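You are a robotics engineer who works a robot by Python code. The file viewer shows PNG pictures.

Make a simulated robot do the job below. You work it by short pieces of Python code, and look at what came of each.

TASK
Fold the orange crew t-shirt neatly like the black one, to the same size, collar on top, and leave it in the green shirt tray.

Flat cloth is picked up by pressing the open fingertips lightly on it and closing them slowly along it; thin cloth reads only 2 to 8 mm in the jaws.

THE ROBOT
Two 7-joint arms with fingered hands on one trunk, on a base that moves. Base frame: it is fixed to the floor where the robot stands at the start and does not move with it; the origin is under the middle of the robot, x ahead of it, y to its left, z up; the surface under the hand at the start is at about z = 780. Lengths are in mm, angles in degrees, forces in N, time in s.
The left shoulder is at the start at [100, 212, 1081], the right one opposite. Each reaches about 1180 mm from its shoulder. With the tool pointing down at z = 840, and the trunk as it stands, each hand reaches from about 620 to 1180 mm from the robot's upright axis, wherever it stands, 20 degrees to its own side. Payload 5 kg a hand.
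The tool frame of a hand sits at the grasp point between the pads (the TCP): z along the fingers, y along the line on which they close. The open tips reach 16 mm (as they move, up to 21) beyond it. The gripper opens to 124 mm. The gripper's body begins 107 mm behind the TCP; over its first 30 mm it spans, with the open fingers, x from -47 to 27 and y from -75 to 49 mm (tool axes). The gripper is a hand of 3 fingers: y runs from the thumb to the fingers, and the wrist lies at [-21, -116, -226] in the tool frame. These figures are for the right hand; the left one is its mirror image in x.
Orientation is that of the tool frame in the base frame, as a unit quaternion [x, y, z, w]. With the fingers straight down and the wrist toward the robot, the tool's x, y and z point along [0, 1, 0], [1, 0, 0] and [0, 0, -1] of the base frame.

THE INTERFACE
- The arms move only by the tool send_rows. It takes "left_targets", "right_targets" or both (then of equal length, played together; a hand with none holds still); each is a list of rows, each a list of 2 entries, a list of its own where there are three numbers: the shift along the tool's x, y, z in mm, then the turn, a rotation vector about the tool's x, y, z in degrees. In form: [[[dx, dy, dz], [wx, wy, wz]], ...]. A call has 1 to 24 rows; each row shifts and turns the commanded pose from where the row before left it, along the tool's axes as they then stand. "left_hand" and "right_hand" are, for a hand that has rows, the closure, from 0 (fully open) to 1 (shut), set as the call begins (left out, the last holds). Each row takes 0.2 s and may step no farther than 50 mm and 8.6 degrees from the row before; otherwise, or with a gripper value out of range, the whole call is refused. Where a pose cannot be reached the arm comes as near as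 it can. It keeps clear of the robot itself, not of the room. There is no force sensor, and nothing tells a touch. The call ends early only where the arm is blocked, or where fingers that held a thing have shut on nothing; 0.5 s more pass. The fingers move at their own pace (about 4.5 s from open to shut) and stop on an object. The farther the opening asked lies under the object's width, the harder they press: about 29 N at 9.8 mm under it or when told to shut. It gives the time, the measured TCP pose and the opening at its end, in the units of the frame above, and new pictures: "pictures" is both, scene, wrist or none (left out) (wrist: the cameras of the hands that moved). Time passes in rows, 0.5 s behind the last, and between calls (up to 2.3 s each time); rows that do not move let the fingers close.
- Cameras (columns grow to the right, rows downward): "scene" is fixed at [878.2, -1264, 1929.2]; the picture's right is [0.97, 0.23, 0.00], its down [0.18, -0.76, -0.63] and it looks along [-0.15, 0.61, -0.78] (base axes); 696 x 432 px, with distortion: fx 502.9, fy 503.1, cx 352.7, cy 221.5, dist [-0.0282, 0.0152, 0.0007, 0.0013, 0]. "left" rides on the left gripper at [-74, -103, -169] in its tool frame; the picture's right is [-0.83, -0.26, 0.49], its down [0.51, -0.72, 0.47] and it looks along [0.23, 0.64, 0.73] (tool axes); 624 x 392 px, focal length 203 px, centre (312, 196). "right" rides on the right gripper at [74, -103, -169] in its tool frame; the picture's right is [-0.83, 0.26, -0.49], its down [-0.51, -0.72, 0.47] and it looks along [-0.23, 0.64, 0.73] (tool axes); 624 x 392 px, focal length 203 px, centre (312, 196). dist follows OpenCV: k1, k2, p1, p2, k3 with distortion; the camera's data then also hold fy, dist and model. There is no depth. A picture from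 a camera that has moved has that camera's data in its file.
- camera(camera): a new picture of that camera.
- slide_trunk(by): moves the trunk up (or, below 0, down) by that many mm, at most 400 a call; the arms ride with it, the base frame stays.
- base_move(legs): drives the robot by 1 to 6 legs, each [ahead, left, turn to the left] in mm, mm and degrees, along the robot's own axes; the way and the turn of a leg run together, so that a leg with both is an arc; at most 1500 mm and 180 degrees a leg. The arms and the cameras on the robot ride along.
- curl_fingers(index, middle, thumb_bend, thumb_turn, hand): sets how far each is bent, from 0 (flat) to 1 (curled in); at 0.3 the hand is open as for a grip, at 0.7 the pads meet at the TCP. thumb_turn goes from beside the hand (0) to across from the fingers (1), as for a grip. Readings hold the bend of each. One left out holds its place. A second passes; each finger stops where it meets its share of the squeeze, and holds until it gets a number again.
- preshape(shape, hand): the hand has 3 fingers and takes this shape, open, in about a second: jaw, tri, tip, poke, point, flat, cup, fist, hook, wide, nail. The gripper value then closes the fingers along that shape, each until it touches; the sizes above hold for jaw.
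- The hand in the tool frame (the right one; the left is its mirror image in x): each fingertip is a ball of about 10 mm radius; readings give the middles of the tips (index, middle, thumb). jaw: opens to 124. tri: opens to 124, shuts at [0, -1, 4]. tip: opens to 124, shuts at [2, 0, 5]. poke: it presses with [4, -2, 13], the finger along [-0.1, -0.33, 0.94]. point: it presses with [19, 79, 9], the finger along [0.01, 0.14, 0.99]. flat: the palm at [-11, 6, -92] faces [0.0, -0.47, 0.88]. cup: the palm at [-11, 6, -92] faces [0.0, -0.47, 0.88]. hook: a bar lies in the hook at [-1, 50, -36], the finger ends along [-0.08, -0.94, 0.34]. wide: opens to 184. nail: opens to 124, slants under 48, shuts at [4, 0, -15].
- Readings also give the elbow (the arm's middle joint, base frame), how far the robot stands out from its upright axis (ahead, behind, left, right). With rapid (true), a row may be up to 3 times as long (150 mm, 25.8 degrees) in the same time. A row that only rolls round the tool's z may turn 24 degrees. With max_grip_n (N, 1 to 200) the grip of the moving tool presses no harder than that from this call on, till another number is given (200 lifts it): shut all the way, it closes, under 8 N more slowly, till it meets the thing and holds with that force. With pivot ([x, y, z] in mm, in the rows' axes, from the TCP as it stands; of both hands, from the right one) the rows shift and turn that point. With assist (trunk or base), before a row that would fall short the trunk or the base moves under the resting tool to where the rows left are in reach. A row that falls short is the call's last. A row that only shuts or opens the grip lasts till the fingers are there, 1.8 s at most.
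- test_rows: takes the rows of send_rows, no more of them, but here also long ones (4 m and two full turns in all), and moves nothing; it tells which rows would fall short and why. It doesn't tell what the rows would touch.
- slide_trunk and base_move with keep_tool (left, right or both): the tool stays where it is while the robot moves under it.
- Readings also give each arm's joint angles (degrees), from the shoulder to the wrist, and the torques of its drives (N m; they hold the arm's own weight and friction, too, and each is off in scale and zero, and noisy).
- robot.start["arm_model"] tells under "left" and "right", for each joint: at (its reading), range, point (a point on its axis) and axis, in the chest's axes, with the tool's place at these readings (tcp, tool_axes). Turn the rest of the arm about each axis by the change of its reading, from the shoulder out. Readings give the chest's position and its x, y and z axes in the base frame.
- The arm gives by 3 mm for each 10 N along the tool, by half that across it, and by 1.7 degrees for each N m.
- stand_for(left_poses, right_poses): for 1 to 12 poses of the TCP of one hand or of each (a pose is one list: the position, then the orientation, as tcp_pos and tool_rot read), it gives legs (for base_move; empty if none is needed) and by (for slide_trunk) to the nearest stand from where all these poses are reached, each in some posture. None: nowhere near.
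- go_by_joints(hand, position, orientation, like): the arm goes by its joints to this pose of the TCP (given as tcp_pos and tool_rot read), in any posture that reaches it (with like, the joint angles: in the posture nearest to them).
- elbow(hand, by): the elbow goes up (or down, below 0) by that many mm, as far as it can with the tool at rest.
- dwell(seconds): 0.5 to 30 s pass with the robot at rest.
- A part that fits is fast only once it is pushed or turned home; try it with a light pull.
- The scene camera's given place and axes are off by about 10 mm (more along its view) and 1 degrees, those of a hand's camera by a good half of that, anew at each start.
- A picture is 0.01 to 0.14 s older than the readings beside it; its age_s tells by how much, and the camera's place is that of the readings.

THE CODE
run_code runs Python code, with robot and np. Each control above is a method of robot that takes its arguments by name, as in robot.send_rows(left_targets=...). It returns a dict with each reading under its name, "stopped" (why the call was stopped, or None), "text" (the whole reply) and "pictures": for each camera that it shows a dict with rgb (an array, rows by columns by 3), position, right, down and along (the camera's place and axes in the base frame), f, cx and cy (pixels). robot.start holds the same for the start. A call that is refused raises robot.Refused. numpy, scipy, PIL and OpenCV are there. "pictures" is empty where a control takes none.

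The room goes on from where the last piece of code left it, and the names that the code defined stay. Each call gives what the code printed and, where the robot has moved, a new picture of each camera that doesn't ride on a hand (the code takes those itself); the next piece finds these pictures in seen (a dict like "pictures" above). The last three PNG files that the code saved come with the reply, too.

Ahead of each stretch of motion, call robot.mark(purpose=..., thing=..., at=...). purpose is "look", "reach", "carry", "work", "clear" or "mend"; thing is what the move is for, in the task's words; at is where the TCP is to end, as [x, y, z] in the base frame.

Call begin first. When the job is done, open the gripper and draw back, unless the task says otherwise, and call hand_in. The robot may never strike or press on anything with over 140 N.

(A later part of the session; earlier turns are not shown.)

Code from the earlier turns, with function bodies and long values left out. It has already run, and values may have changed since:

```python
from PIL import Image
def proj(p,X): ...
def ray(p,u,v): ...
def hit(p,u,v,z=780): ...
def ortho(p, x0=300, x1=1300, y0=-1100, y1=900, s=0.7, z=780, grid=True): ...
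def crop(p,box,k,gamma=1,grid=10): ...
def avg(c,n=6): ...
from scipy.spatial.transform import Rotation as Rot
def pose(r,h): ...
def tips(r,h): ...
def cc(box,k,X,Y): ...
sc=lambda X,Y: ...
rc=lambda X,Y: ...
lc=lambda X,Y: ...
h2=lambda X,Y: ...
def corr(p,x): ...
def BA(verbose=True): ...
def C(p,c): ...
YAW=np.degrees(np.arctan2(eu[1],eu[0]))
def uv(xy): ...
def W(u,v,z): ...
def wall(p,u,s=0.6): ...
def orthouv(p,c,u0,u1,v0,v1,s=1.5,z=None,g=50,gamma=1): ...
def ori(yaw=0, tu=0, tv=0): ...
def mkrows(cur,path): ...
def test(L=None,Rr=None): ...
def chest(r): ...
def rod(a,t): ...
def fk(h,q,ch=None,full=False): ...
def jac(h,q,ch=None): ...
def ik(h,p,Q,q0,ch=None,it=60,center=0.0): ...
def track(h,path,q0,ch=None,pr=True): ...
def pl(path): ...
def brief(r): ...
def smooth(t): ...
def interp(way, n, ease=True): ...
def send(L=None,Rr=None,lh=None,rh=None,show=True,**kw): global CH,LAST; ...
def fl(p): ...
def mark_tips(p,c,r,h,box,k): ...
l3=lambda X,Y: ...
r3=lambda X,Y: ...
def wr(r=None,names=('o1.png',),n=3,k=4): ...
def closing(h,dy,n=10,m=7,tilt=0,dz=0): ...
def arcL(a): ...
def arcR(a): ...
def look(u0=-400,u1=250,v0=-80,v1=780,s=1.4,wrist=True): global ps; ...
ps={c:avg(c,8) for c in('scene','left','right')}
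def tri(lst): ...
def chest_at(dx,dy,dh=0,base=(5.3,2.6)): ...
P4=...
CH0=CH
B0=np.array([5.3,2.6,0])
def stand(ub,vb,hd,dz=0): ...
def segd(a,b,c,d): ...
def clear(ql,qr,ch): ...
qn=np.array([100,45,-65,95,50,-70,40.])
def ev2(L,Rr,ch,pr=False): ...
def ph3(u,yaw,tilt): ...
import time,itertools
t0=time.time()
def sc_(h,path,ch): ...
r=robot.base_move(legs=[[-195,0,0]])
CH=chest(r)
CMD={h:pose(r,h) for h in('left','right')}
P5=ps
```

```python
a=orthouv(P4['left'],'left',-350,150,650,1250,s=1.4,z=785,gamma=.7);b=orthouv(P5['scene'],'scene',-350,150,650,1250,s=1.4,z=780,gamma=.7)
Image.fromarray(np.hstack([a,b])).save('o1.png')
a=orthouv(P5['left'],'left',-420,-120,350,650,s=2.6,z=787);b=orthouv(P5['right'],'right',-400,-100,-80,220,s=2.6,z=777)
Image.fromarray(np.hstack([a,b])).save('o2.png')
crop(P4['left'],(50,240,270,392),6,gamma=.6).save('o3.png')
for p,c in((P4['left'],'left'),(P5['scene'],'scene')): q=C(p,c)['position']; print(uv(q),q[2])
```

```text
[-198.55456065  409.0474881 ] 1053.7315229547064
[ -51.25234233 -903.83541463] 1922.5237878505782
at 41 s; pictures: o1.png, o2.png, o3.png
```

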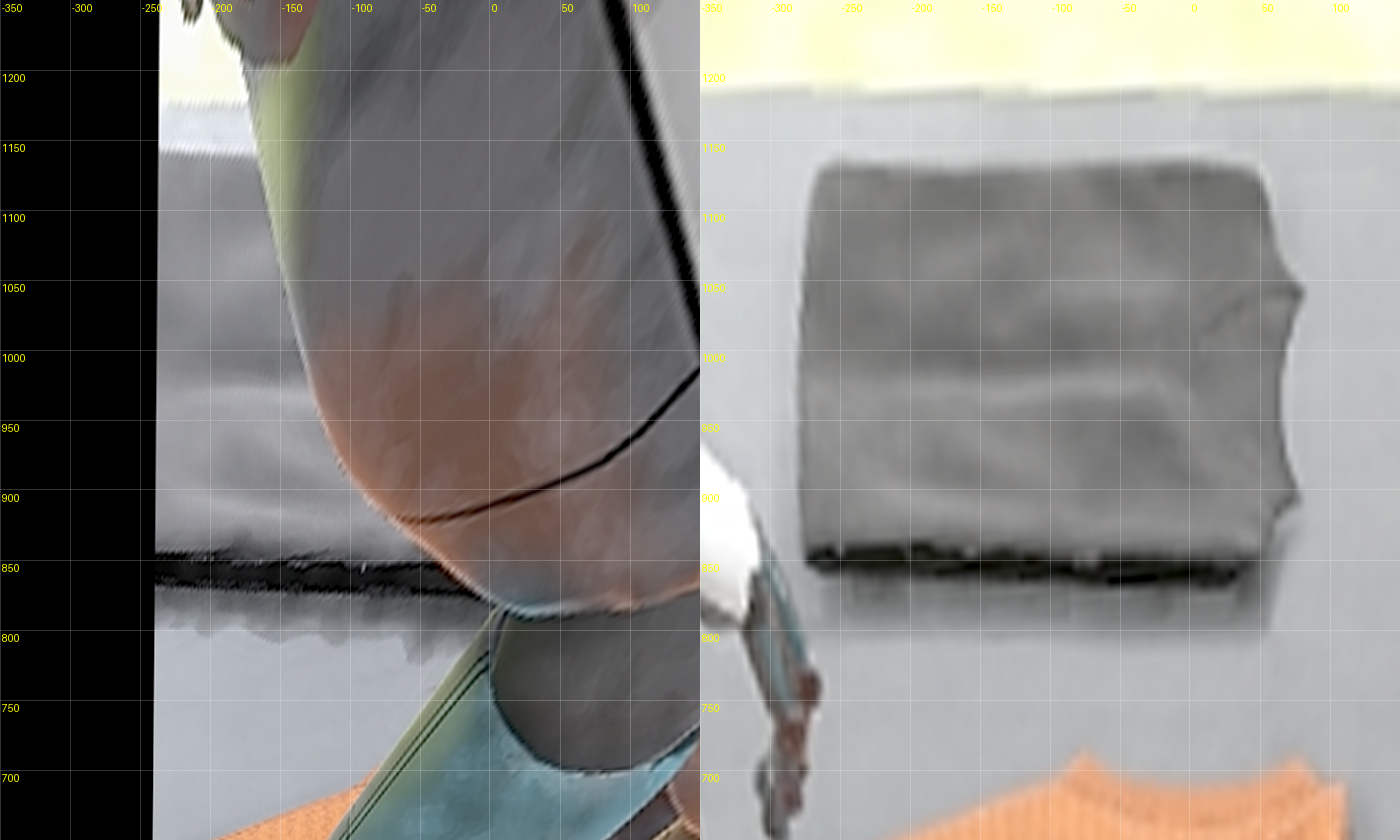

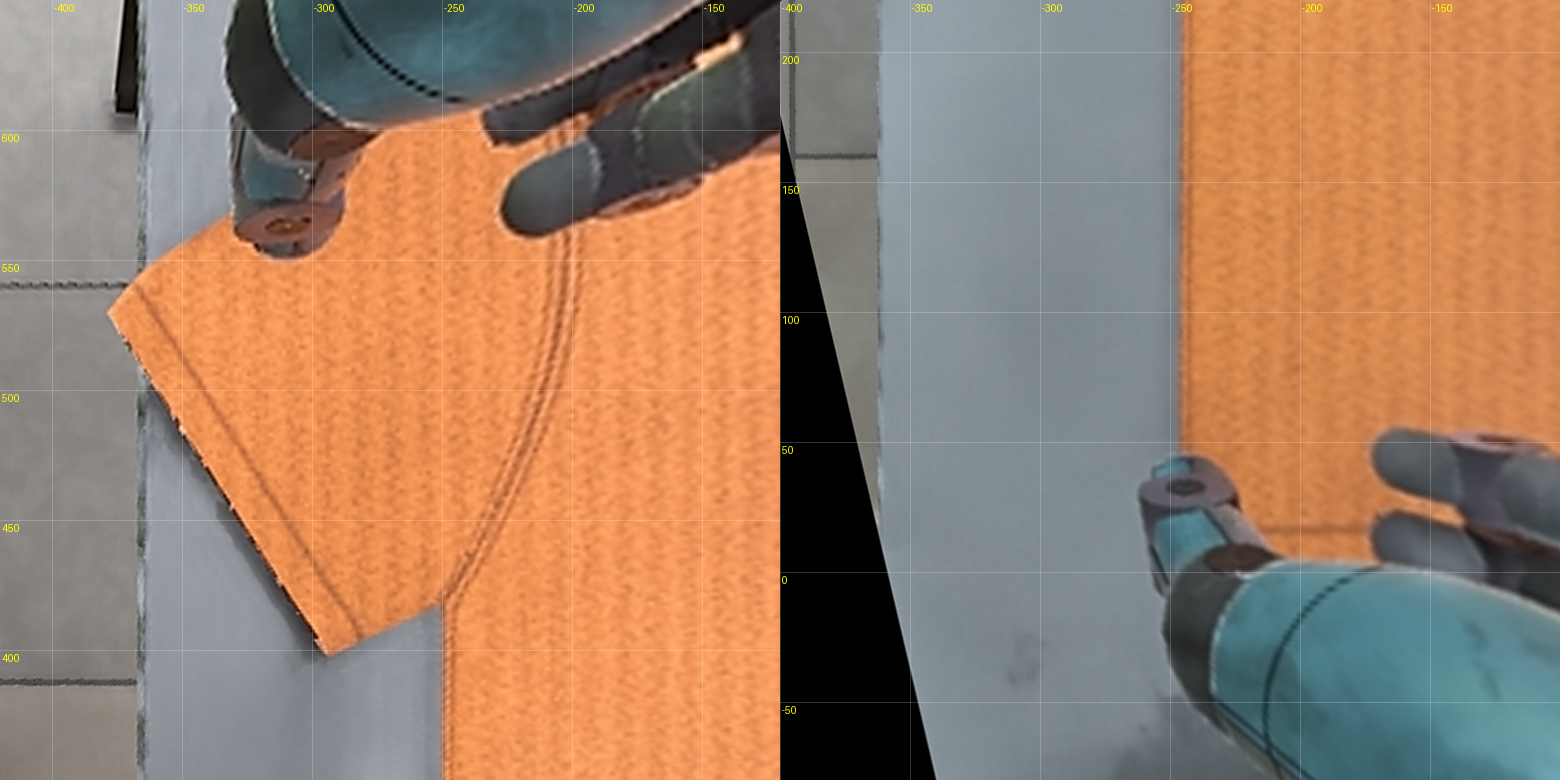

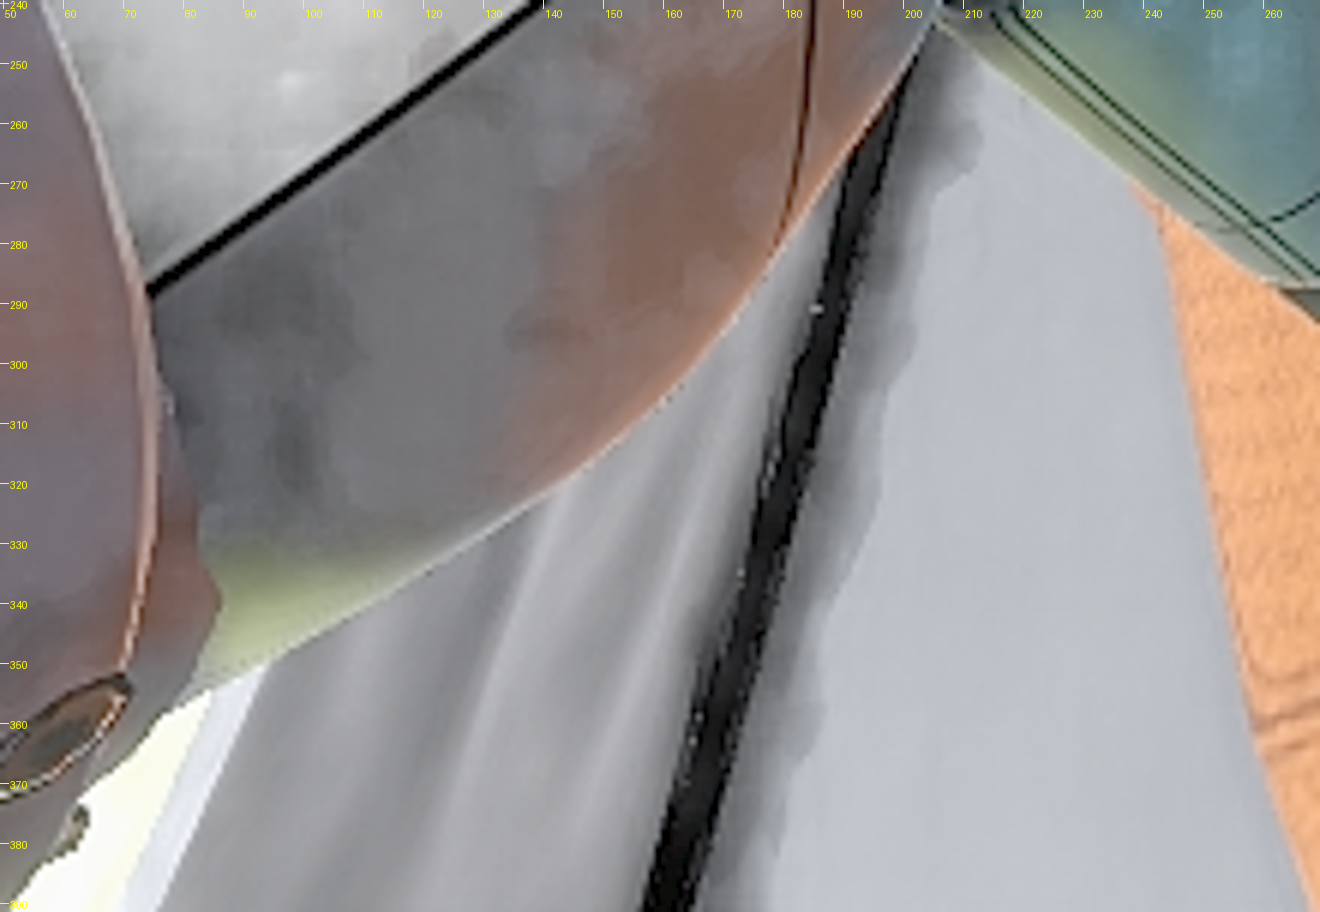

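```python
robot.mark(purpose='reach',thing='orange t-shirt, near sleeve cuff and near hem corner',at=fl(W(-325,504,801)))
L=interp([CMD['left'],(W(-324,505,830),ori(10,2)),(W(-325,504,796),ori(10,2))],9)
Rr=interp([CMD['right'],(W(-223,30,815),ori(0,4)),(W(-222.5,28,786),ori(0,4))],9)
t=test(L,Rr)
if 'short' not in t['text']:
    r=send(L,Rr,.745,.745); ps=wr()
```

```text
every row is in reach
left fingertips at the last pose, as now bent (base frame): [[413.0, 90.0, 792.0], [405.0, 114.0, 792.0], [353.0, 79.0, 792.0]]
right fingertips at the last pose, as now bent (base frame): [[585.0, -353.0, 784.0], [588.0, -377.0, 784.0], [526.0, -370.0, 781.0]]
left uvz [-326.8  503.9] 801.0 dev [-1.8 -0.1  5. ] 0.4 w 34.1 bend [0.6, 0.6, 0.59, 1.0] 
   tips [[-9.5, 24.5, 4.8], [16.0, 25.6, 4.6], [-0.1, -25.8, 2.4]] 
   q [85.0, 41.9, -74.7, 134.0, 24.2, -107.0, 95.1] tq [23.32, 8.47, 9.45, 4.74, -0.57, -0.35, 0.27] elb [195.9, 505.0, 956.0]
right uvz [-224.6   28.2] 792.4 dev [-2.1  0.2  6.4] 0.3 w 31.9 bend [0.6, 0.59, 0.59, 1.0] 
   tips [[9.1, 25.0, 4.5], [-16.4, 25.9, 5.5], [-0.2, -25.9, 2.6]] 
   q [72.5, 65.1, -49.6, 107.5, 49.7, -54.5, 33.0] tq [23.37, 20.45, 12.13, 3.14, -0.12, 0.43, 0.08] elb [51.0, -634.0, 1019.0]
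stopped None t 43.6 chest [-133.4, 0.3, 1185.4]
at 44 s; pictures: scene, o1.png
```

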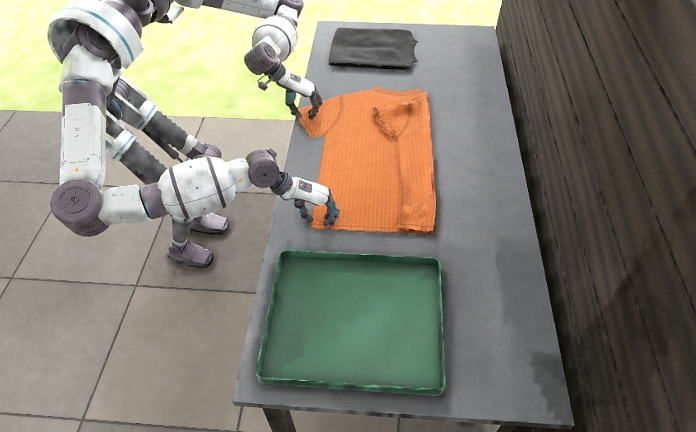

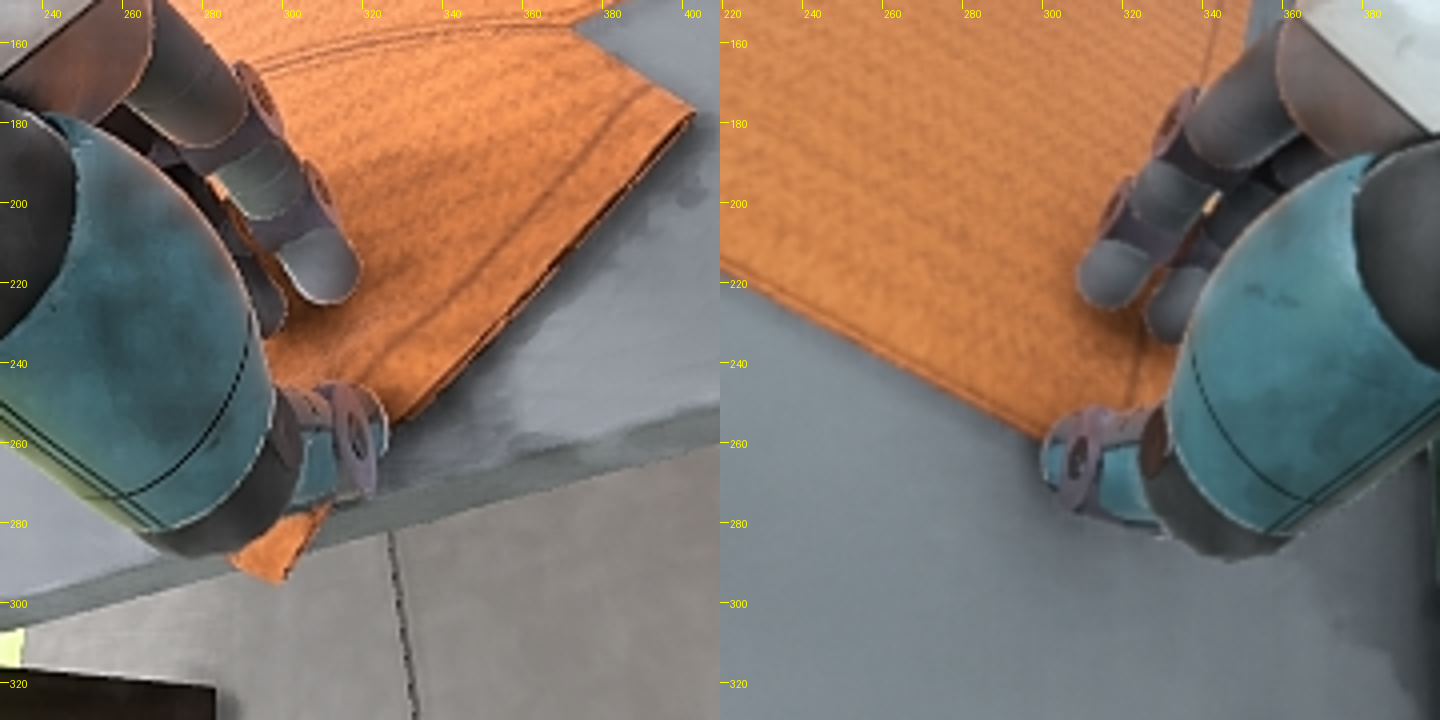

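```python
robot.mark(purpose='work',thing='orange t-shirt: pinch and fold the near side in',at=fl(W(25,505,815)))
L=closing('left',13,n=9,m=6); Rr=closing('right',13,n=9,m=6)
r=send(L,Rr,1,1)
Lp=[(-311,806,2),(-304,820,2),(-292,838,1),(-276,858,0),(-262,874,-2)]
Rp=[(-209,795,4),(-207,802,3),(-202,810,2),(-196,817,0),(-190,823,-2)]
r=send([(W(u,506,z),ori(10,t)) for u,z,t in Lp],[(W(u,28,z),ori(0,t)) for u,z,t in Rp])
look()
```

```text
left uvz [-312.8  506.5] 799.9 dev [-0.6  0.3  3.9] 0.5 w 3.1 bend [0.7, 0.72, 0.7, 1.0] 
   tips [[-10.1, 11.1, 5.6], [14.8, 5.1, 2.0], [-1.8, -6.3, 0.3]] 
   q [85.1, 42.3, -74.3, 132.7, 23.9, -105.5, 94.2] tq [25.01, 6.53, 10.87, 6.13, -0.37, 0.11, 0.24] elb [195.0, 507.8, 958.0]
right uvz [-211.    29.4] 791.1 dev [-1.5  1.4  5.1] 0.4 w 0.0 bend [0.7, 0.72, 0.7, 1.0] 
   tips [[9.3, 2.4, 5.3], [-16.5, -0.7, 4.2], [-1.7, -5.8, 3.2]] 
   q [73.3, 63.6, -49.6, 105.8, 49.7, -54.7, 32.0] tq [25.69, 20.99, 14.16, 2.09, -0.78, 0.67, 0.14] elb [60.9, -627.9, 1013.0]
stopped None t 46.5 chest [-133.0, 0.7, 1185.3]
left uvz [-262.3  505.9] 874.8 dev [-0.3 -0.1  0.8] 0.3 w 2.9 bend [0.7, 0.72, 0.7, 1.0] 
   tips [[-10.1, 11.1, 5.6], [14.8, 5.1, 2.0], [-1.8, -6.3, 0.3]] 
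   q [91.6, 41.0, -66.5, 127.5, 37.1, -107.7, 87.6] tq [32.41, 5.72, 15.06, 6.06, -1.2, 0.01, 0.39] elb [225.0, 499.9, 996.9]
right uvz [-190.4   27.8] 822.9 dev [-0.4 -0.2 -0.1] 0.2 w 0.0 bend [0.7, 0.71, 0.7, 1.0] 
   tips [[8.3, 5.9, 4.7], [-14.6, 4.9, 3.9], [-1.7, -5.8, 3.2]] 
   q [79.9, 59.6, -49.8, 101.1, 56.1, -64.7, 26.8] tq [33.49, 18.98, 17.4, 4.51, -0.29, 1.19, 0.29] elb [99.0, -611.1, 1015.9]
stopped None t 48.0 chest [-131.6, -0.0, 1185.8]
at 49 s; pictures: scene, o1.png, o2.png, o3.png
```

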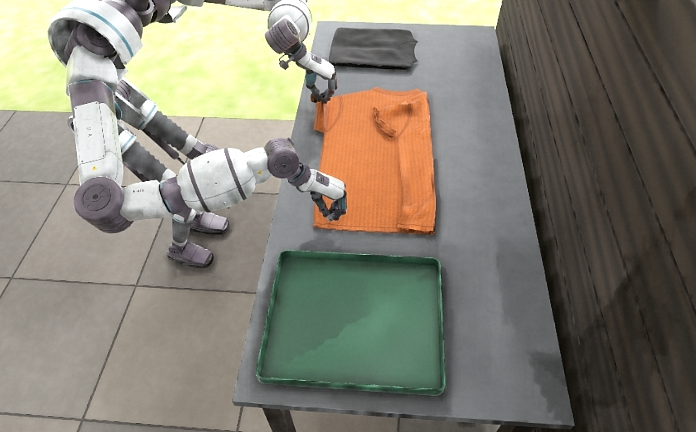

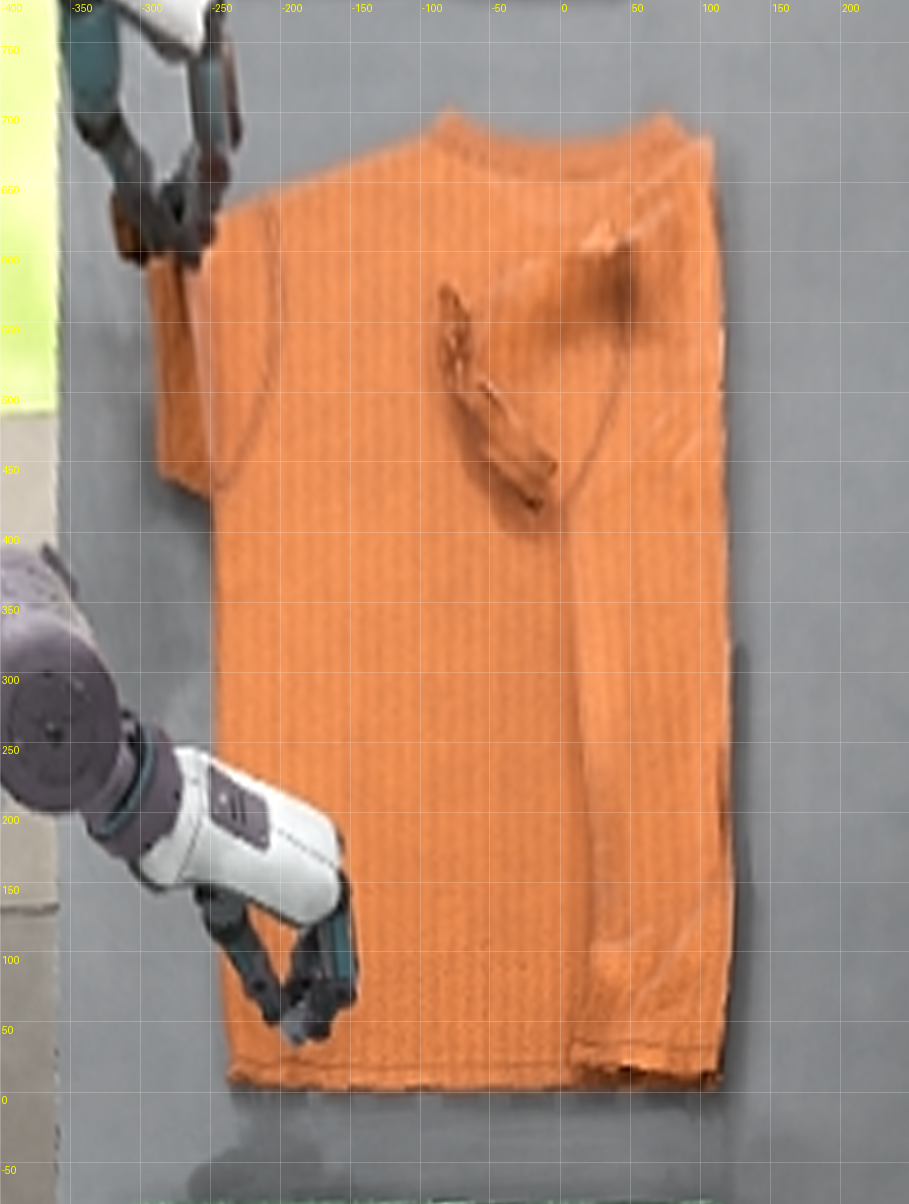

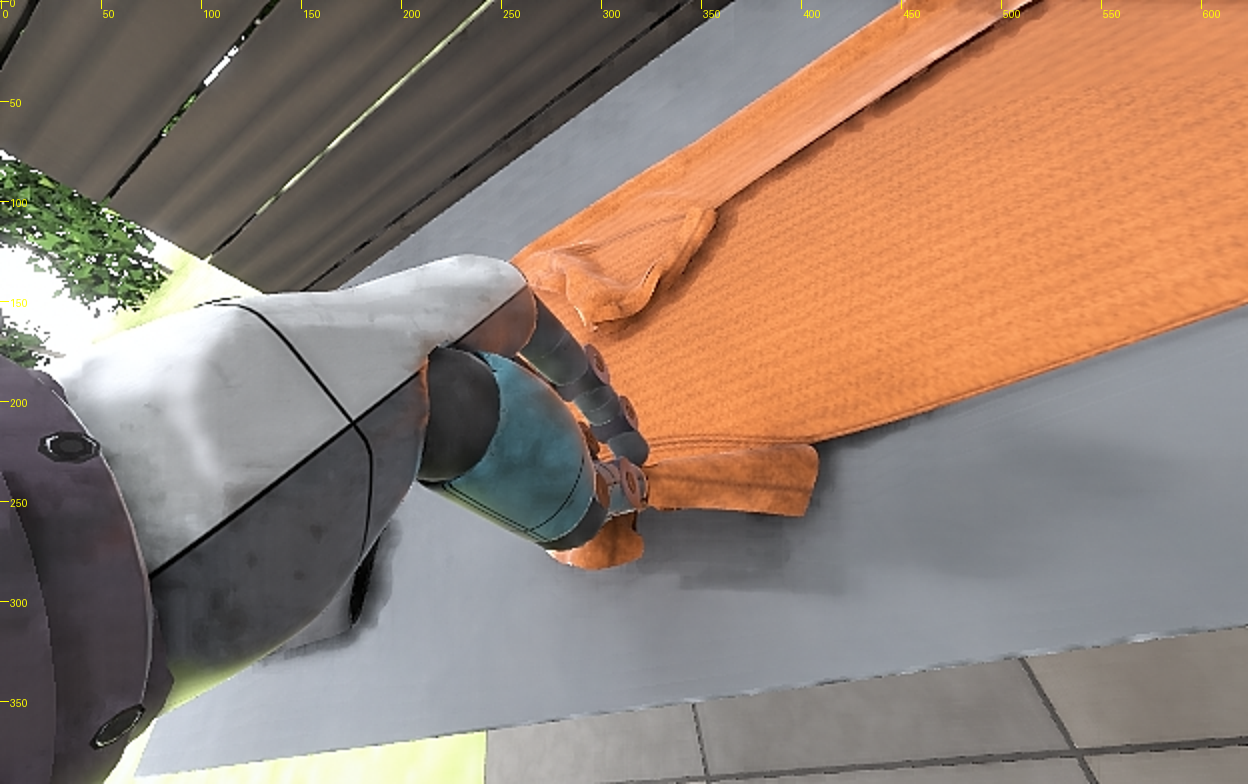

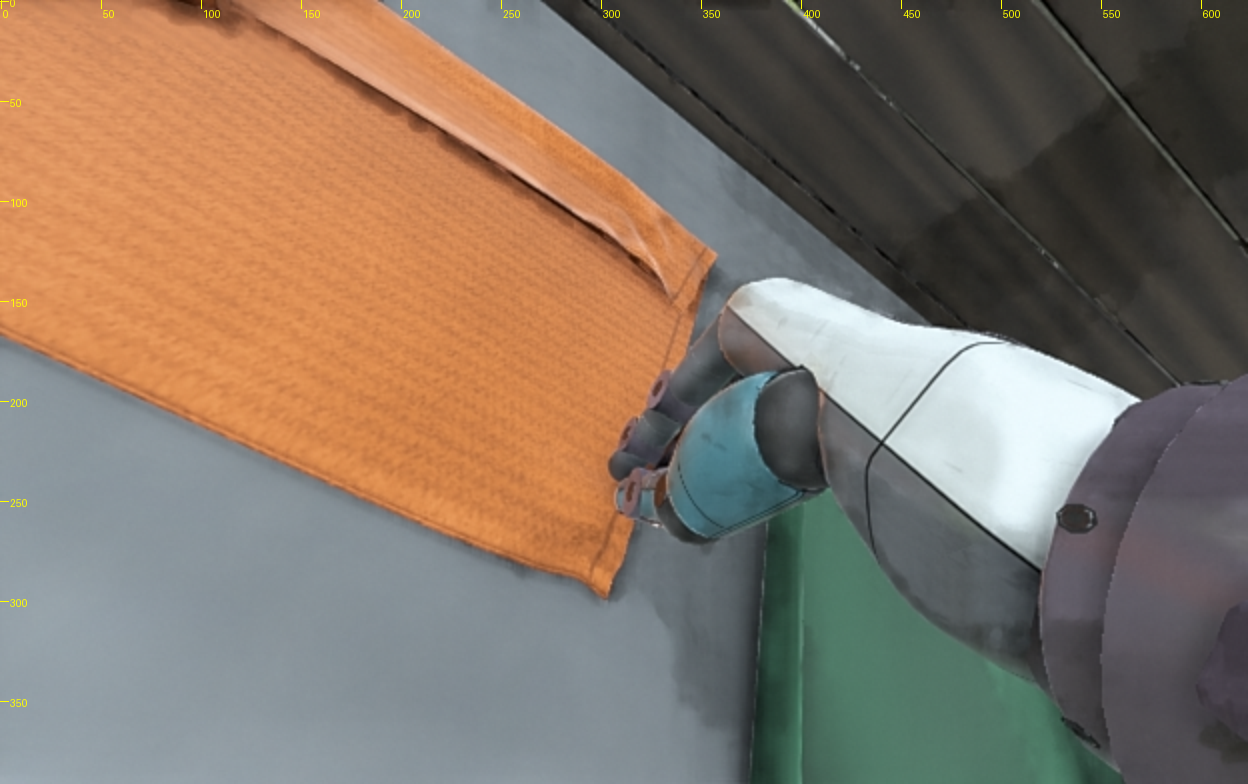

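```python
orthouv(ps['right'],'right',-330,-100,-60,170,s=4,z=779,g=20).save('o1.png')
```

```text
at 49 s; pictures: o1.png
```

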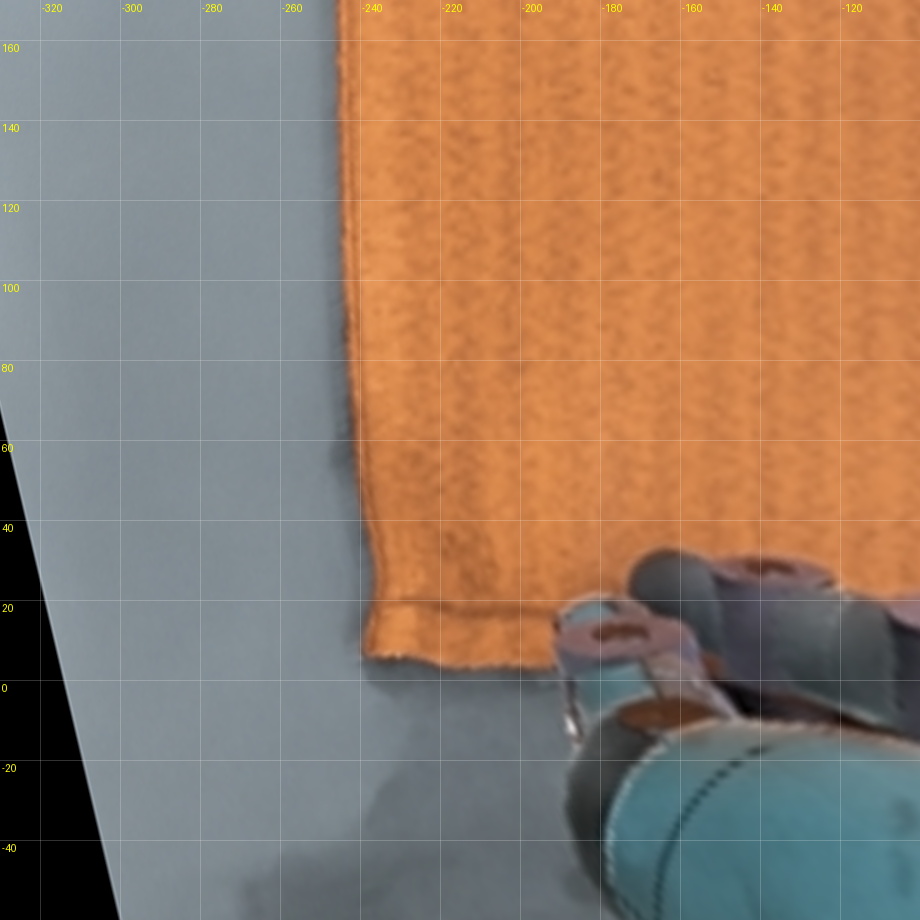

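```python
robot.mark(purpose='mend',thing='orange t-shirt: pinch the near hem corner again',at=fl(W(-206,31,791)))
Rp=[(-193,824,-1),(-197,824,0),(-200,823,1),(-203,820,2),(-205,816,2),(-205,811,2),(-205,804,2),(-205,797,2),(-205,790,2),(-205,785.5,2)]
r=send(None,[(W(u,31,z),ori(0,t)) for u,z,t in Rp],None,.67)
p1=avg('right',3)
r=send(None,closing('right',12,n=10,m=7),None,1)
p2=avg('right',3)
Image.fromarray(np.hstack([crop(p,(220,170,380,330),4,grid=20) for p in(p1,p2)])).save('o1.png')
```

```text
left uvz [-263.2  506.6] 874.9 dev [-1.2  0.6  0.9] 0.3 w 2.9 bend [0.7, 0.72, 0.7, 1.0] 
   tips [[-10.1, 11.1, 5.6], [14.8, 5.1, 2.0], [-1.8, -6.3, 0.3]] 
   q [91.5, 41.0, -66.6, 127.6, 36.8, -107.6, 87.6] tq [31.54, 5.81, 15.52, 6.23, -1.22, 0.12, 0.32] elb [223.9, 500.0, 996.9]
right uvz [-205.9   31.7] 791.7 dev [-0.9  0.7  6.2] 0.4 w 40.4 bend [0.57, 0.57, 0.57, 1.0] 
   tips [[7.4, 30.3, 4.8], [-16.3, 29.4, 5.1], [-0.6, -30.7, 4.6]] 
   q [74.9, 62.0, -50.1, 104.1, 51.6, -57.4, 30.6] tq [25.76, 18.54, 12.04, 2.71, 0.03, 0.43, 0.17] elb [72.1, -621.0, 1010.9]
stopped None t 50.9 chest [-133.3, 0.6, 1186.3]
left uvz [-263.1  506.7] 874.8 dev [-1.1  0.7  0.8] 0.3 w 2.9 bend [0.7, 0.72, 0.7, 1.0] 
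   tips [[-10.1, 11.1, 5.6], [14.8, 5.1, 2.0], [-1.8, -6.3, 0.3]] 
   q [91.5, 41.0, -66.6, 127.6, 36.9, -107.6, 87.6] tq [32.16, 6.07, 15.02, 5.89, -1.1, 0.1, 0.37] elb [223.9, 500.0, 996.9]
right uvz [-194.3   31.8] 791.8 dev [-1.3  0.8  6.3] 0.6 w 0.0 bend [0.71, 0.72, 0.68, 1.0] 
   tips [[8.1, 2.2, 4.7], [-16.7, 1.2, 3.8], [-1.8, -15.5, 4.4]] 
   q [75.7, 60.6, -50.2, 102.3, 51.8, -57.8, 29.6] tq [25.95, 18.92, 12.82, 1.84, -0.46, 0.65, 0.1] elb [82.1, -615.1, 1006.8]
stopped None t 53.4 chest [-133.0, 0.6, 1186.2]
at 55 s; pictures: scene, o1.png
```

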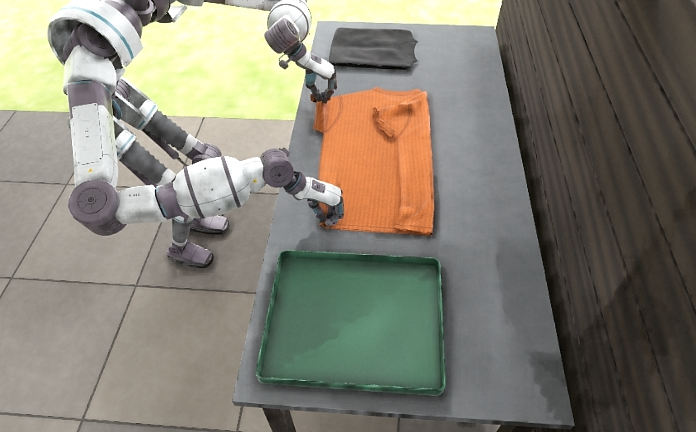

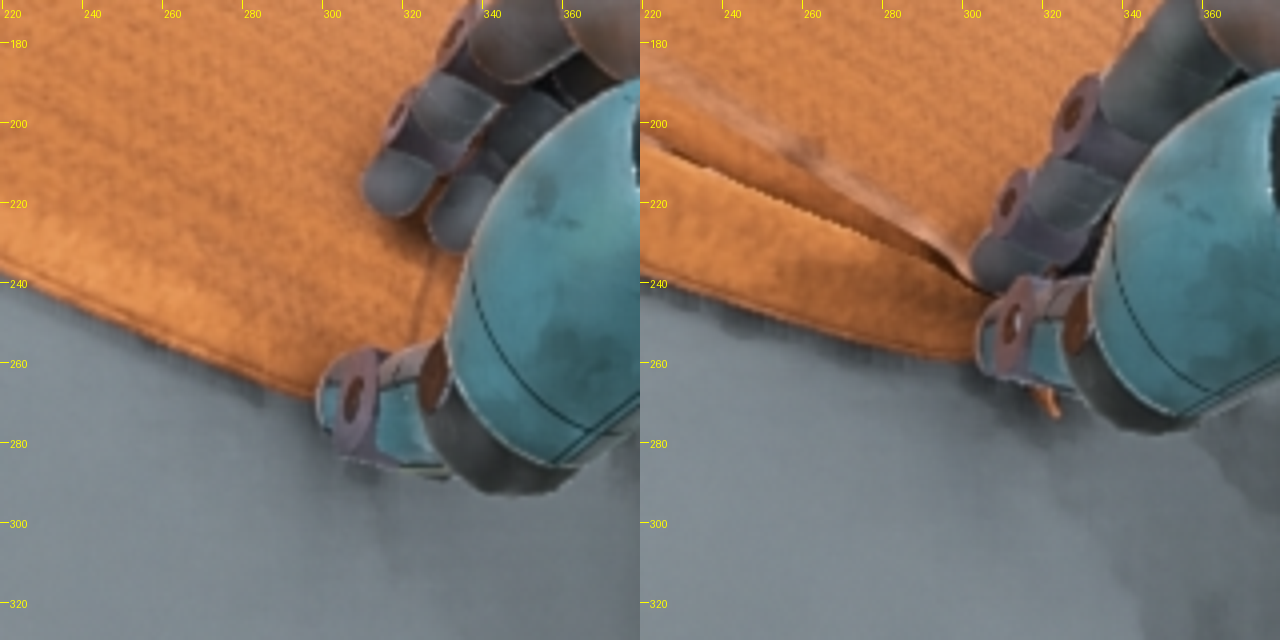

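```python
robot.mark(purpose='work',thing='orange t-shirt: fold the near side in',at=fl(W(25,505,815)))
Lp=[(-256,881,-2),(-246,892,-3),(-234,905,-4),(-224,916,-5)]
Rp=[(-193,794,2),(-191,801,1),(-186,809,0),(-180,815,-3)]
r=send([(W(u,506,z),ori(10,t)) for u,z,t in Lp],[(W(u,31,z),ori(0,t)) for u,z,t in Rp])
look()
```

```text
left uvz [-224.   506.3] 916.1 dev [-0.   0.3  0.1] 0.2 w 2.9 bend [0.7, 0.72, 0.7, 1.0] 
   tips [[-10.1, 11.1, 5.6], [14.8, 5.1, 2.0], [-1.8, -6.3, 0.3]] 
   q [99.1, 40.9, -67.1, 121.5, 46.0, -105.8, 85.2] tq [34.33, 4.31, 16.56, 4.15, -1.12, 0.17, 0.25] elb [245.9, 500.0, 1042.0]
right uvz [-180.9   31.3] 815.1 dev [-0.9  0.3  0.1] 0.1 w 0.0 bend [0.71, 0.72, 0.68, 1.0] 
   tips [[9.8, 2.6, 4.8], [-13.1, 0.8, 5.2], [-0.9, -15.3, 4.0]] 
   q [80.6, 58.0, -50.5, 99.2, 55.8, -65.1, 26.3] tq [34.67, 17.91, 17.39, 4.54, -0.22, 0.99, 0.31] elb [109.0, -602.9, 1011.0]
stopped None t 55.8 chest [-131.7, 0.1, 1185.6]
at 56 s; pictures: scene, o1.png, o2.png, o3.png
```

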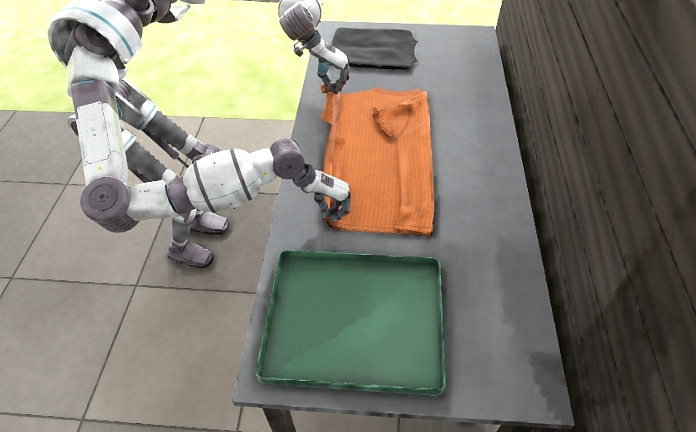

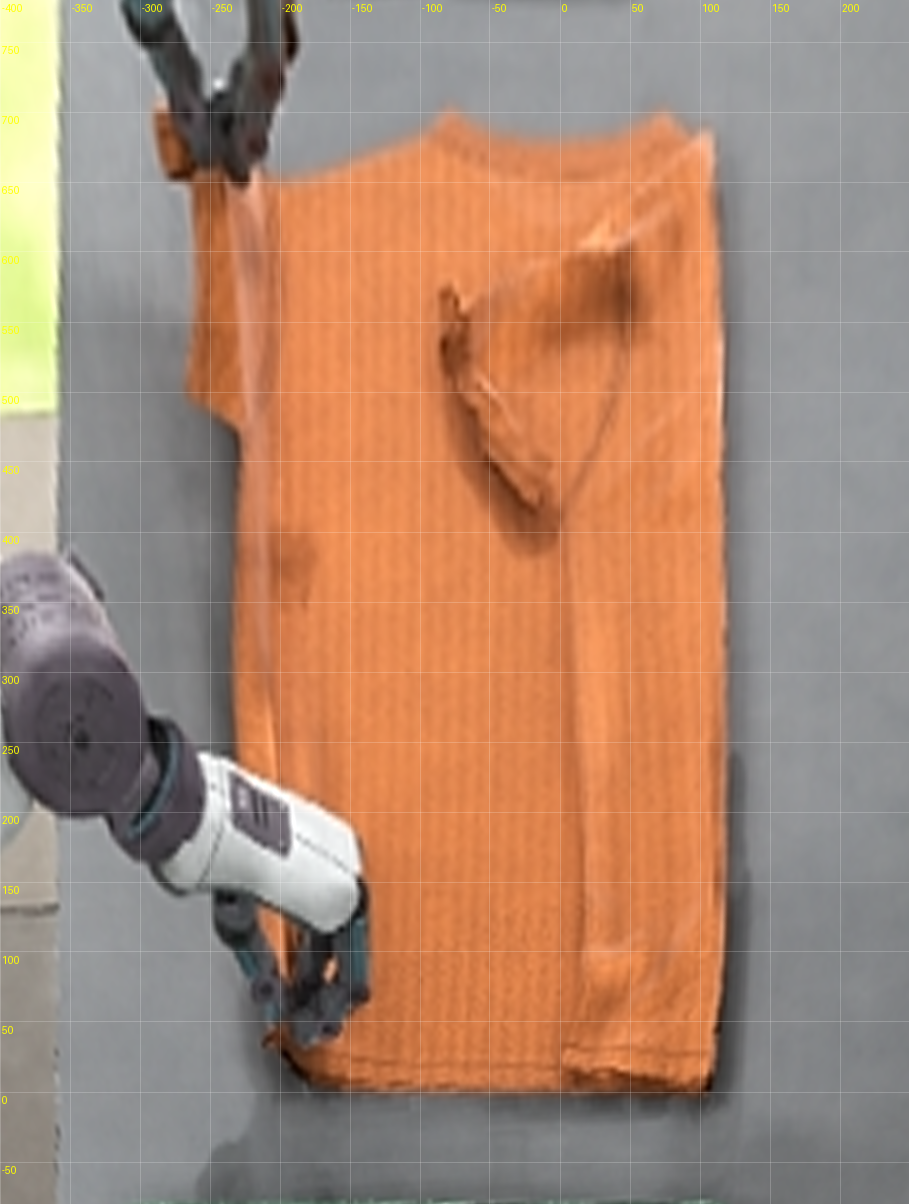

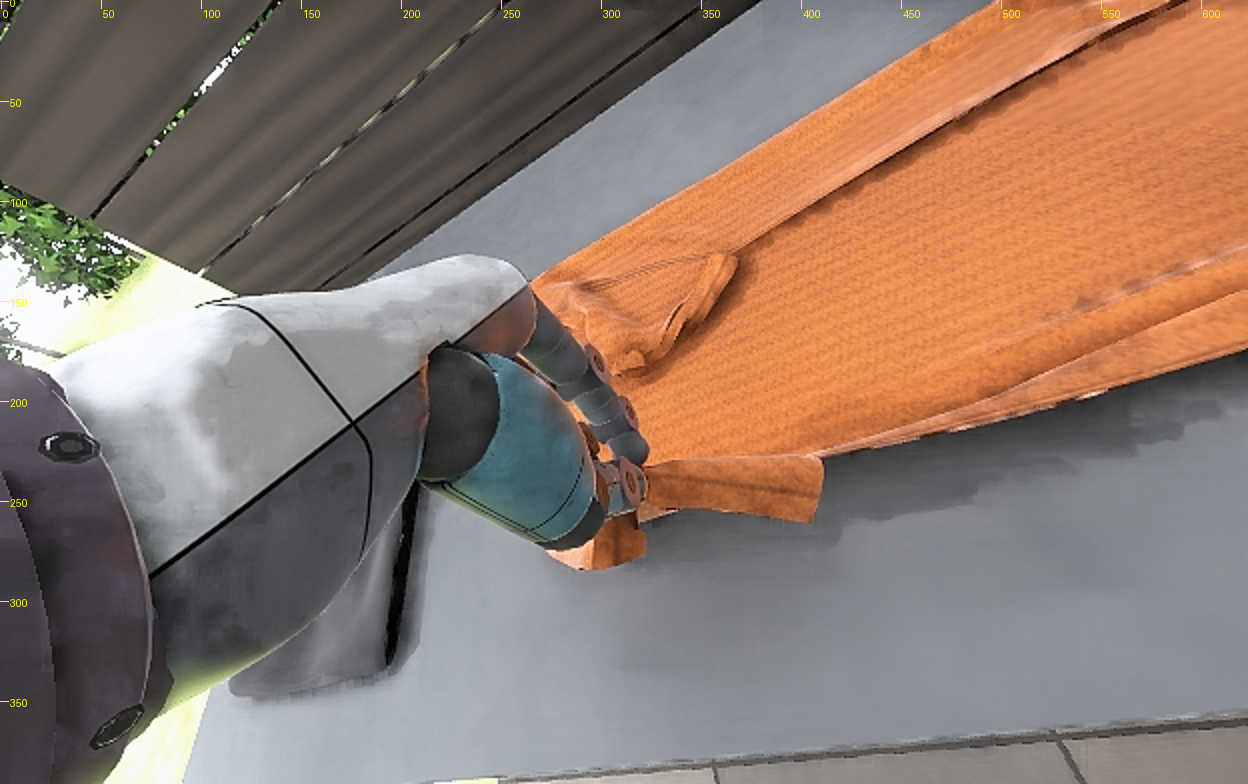

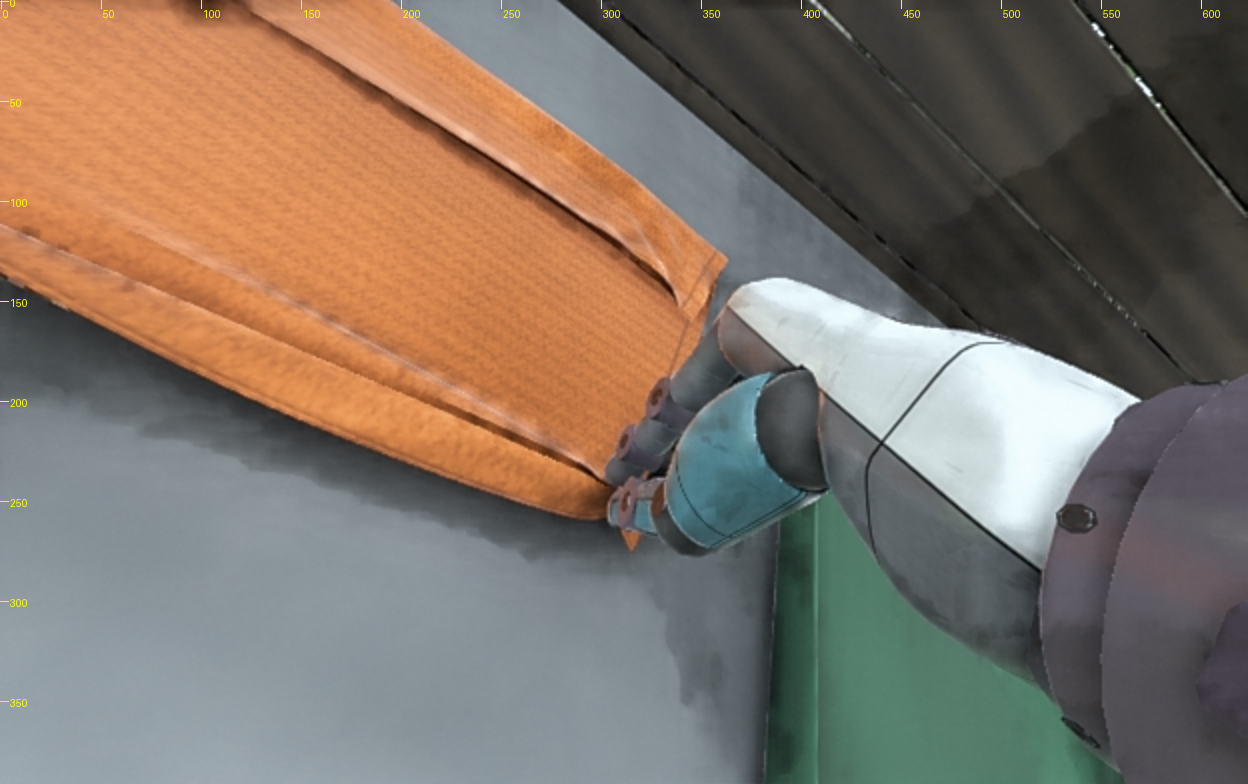

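```python
Lp=[(-214,923,-6),(-198,936,-8),(-180,948,-10),(-160,955,-12),(-140,951,-15),(-118,933,-18),(-95,910,-21),(-72,888,-24),(-50,866,-27),(-31,848,-29),(-17,835,-30),(-9,829,-30)]
Rp=[(-177,817,-4),(-171,821,-7),(-164,825,-10),(-156,827,-13),(-148,827,-16),(-140,825,-19),(-133,821,-22),(-126,816,-25),(-120,811,-28),(-116,807,-31),(-113,804,-33),(-111,803,-33)]
L=[(W(u,506,z),ori(10,t)) for u,z,t in Lp];Rr=[(W(u,31,z),ori(0,t)) for u,z,t in Rp]
t=test(L,Rr)
if 'short' not in t['text']:
    r=send(L,Rr); look()
```

```text
every row is in reach
left fingertips at the last pose, as now bent (base frame): [[703.0, 133.0, 818.0], [692.0, 156.0, 826.0], [689.0, 136.0, 831.0]]
right fingertips at the last pose, as now bent (base frame): [[663.0, -336.0, 798.0], [666.0, -359.0, 798.0], [651.0, -348.0, 808.0]]
left uvz [ -8.9 506.5] 829.4 dev [0.1 0.5 0.4] 0.3 w 2.9 bend [0.69, 0.72, 0.7, 1.0] 
   tips [[-10.1, 11.1, 5.6], [14.8, 5.1, 2.0], [-1.8, -6.3, 0.3]] 
   q [105.2, 23.2, -69.6, 61.7, 61.6, -93.9, 51.5] tq [47.51, 3.34, 14.35, 5.67, -0.34, 0.11, 0.27] elb [324.0, 369.1, 1060.0]
right uvz [-111.6   30.9] 803.7 dev [-0.6 -0.1  0.7] 0.1 w 0.0 bend [0.71, 0.72, 0.69, 1.0] 
   tips [[9.8, 2.6, 4.8], [-15.6, -0.1, 4.1], [-1.0, -15.0, 3.8]] 
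   q [98.4, 36.1, -58.9, 60.5, 64.8, -90.9, 9.3] tq [48.07, 9.75, 13.3, 5.63, 0.1, 0.38, 0.22] elb [264.0, -468.9, 1033.1]
stopped None t 59.2 chest [-131.6, -0.1, 1185.6]
at 60 s; pictures: scene, o1.png, o2.png, o3.png
```

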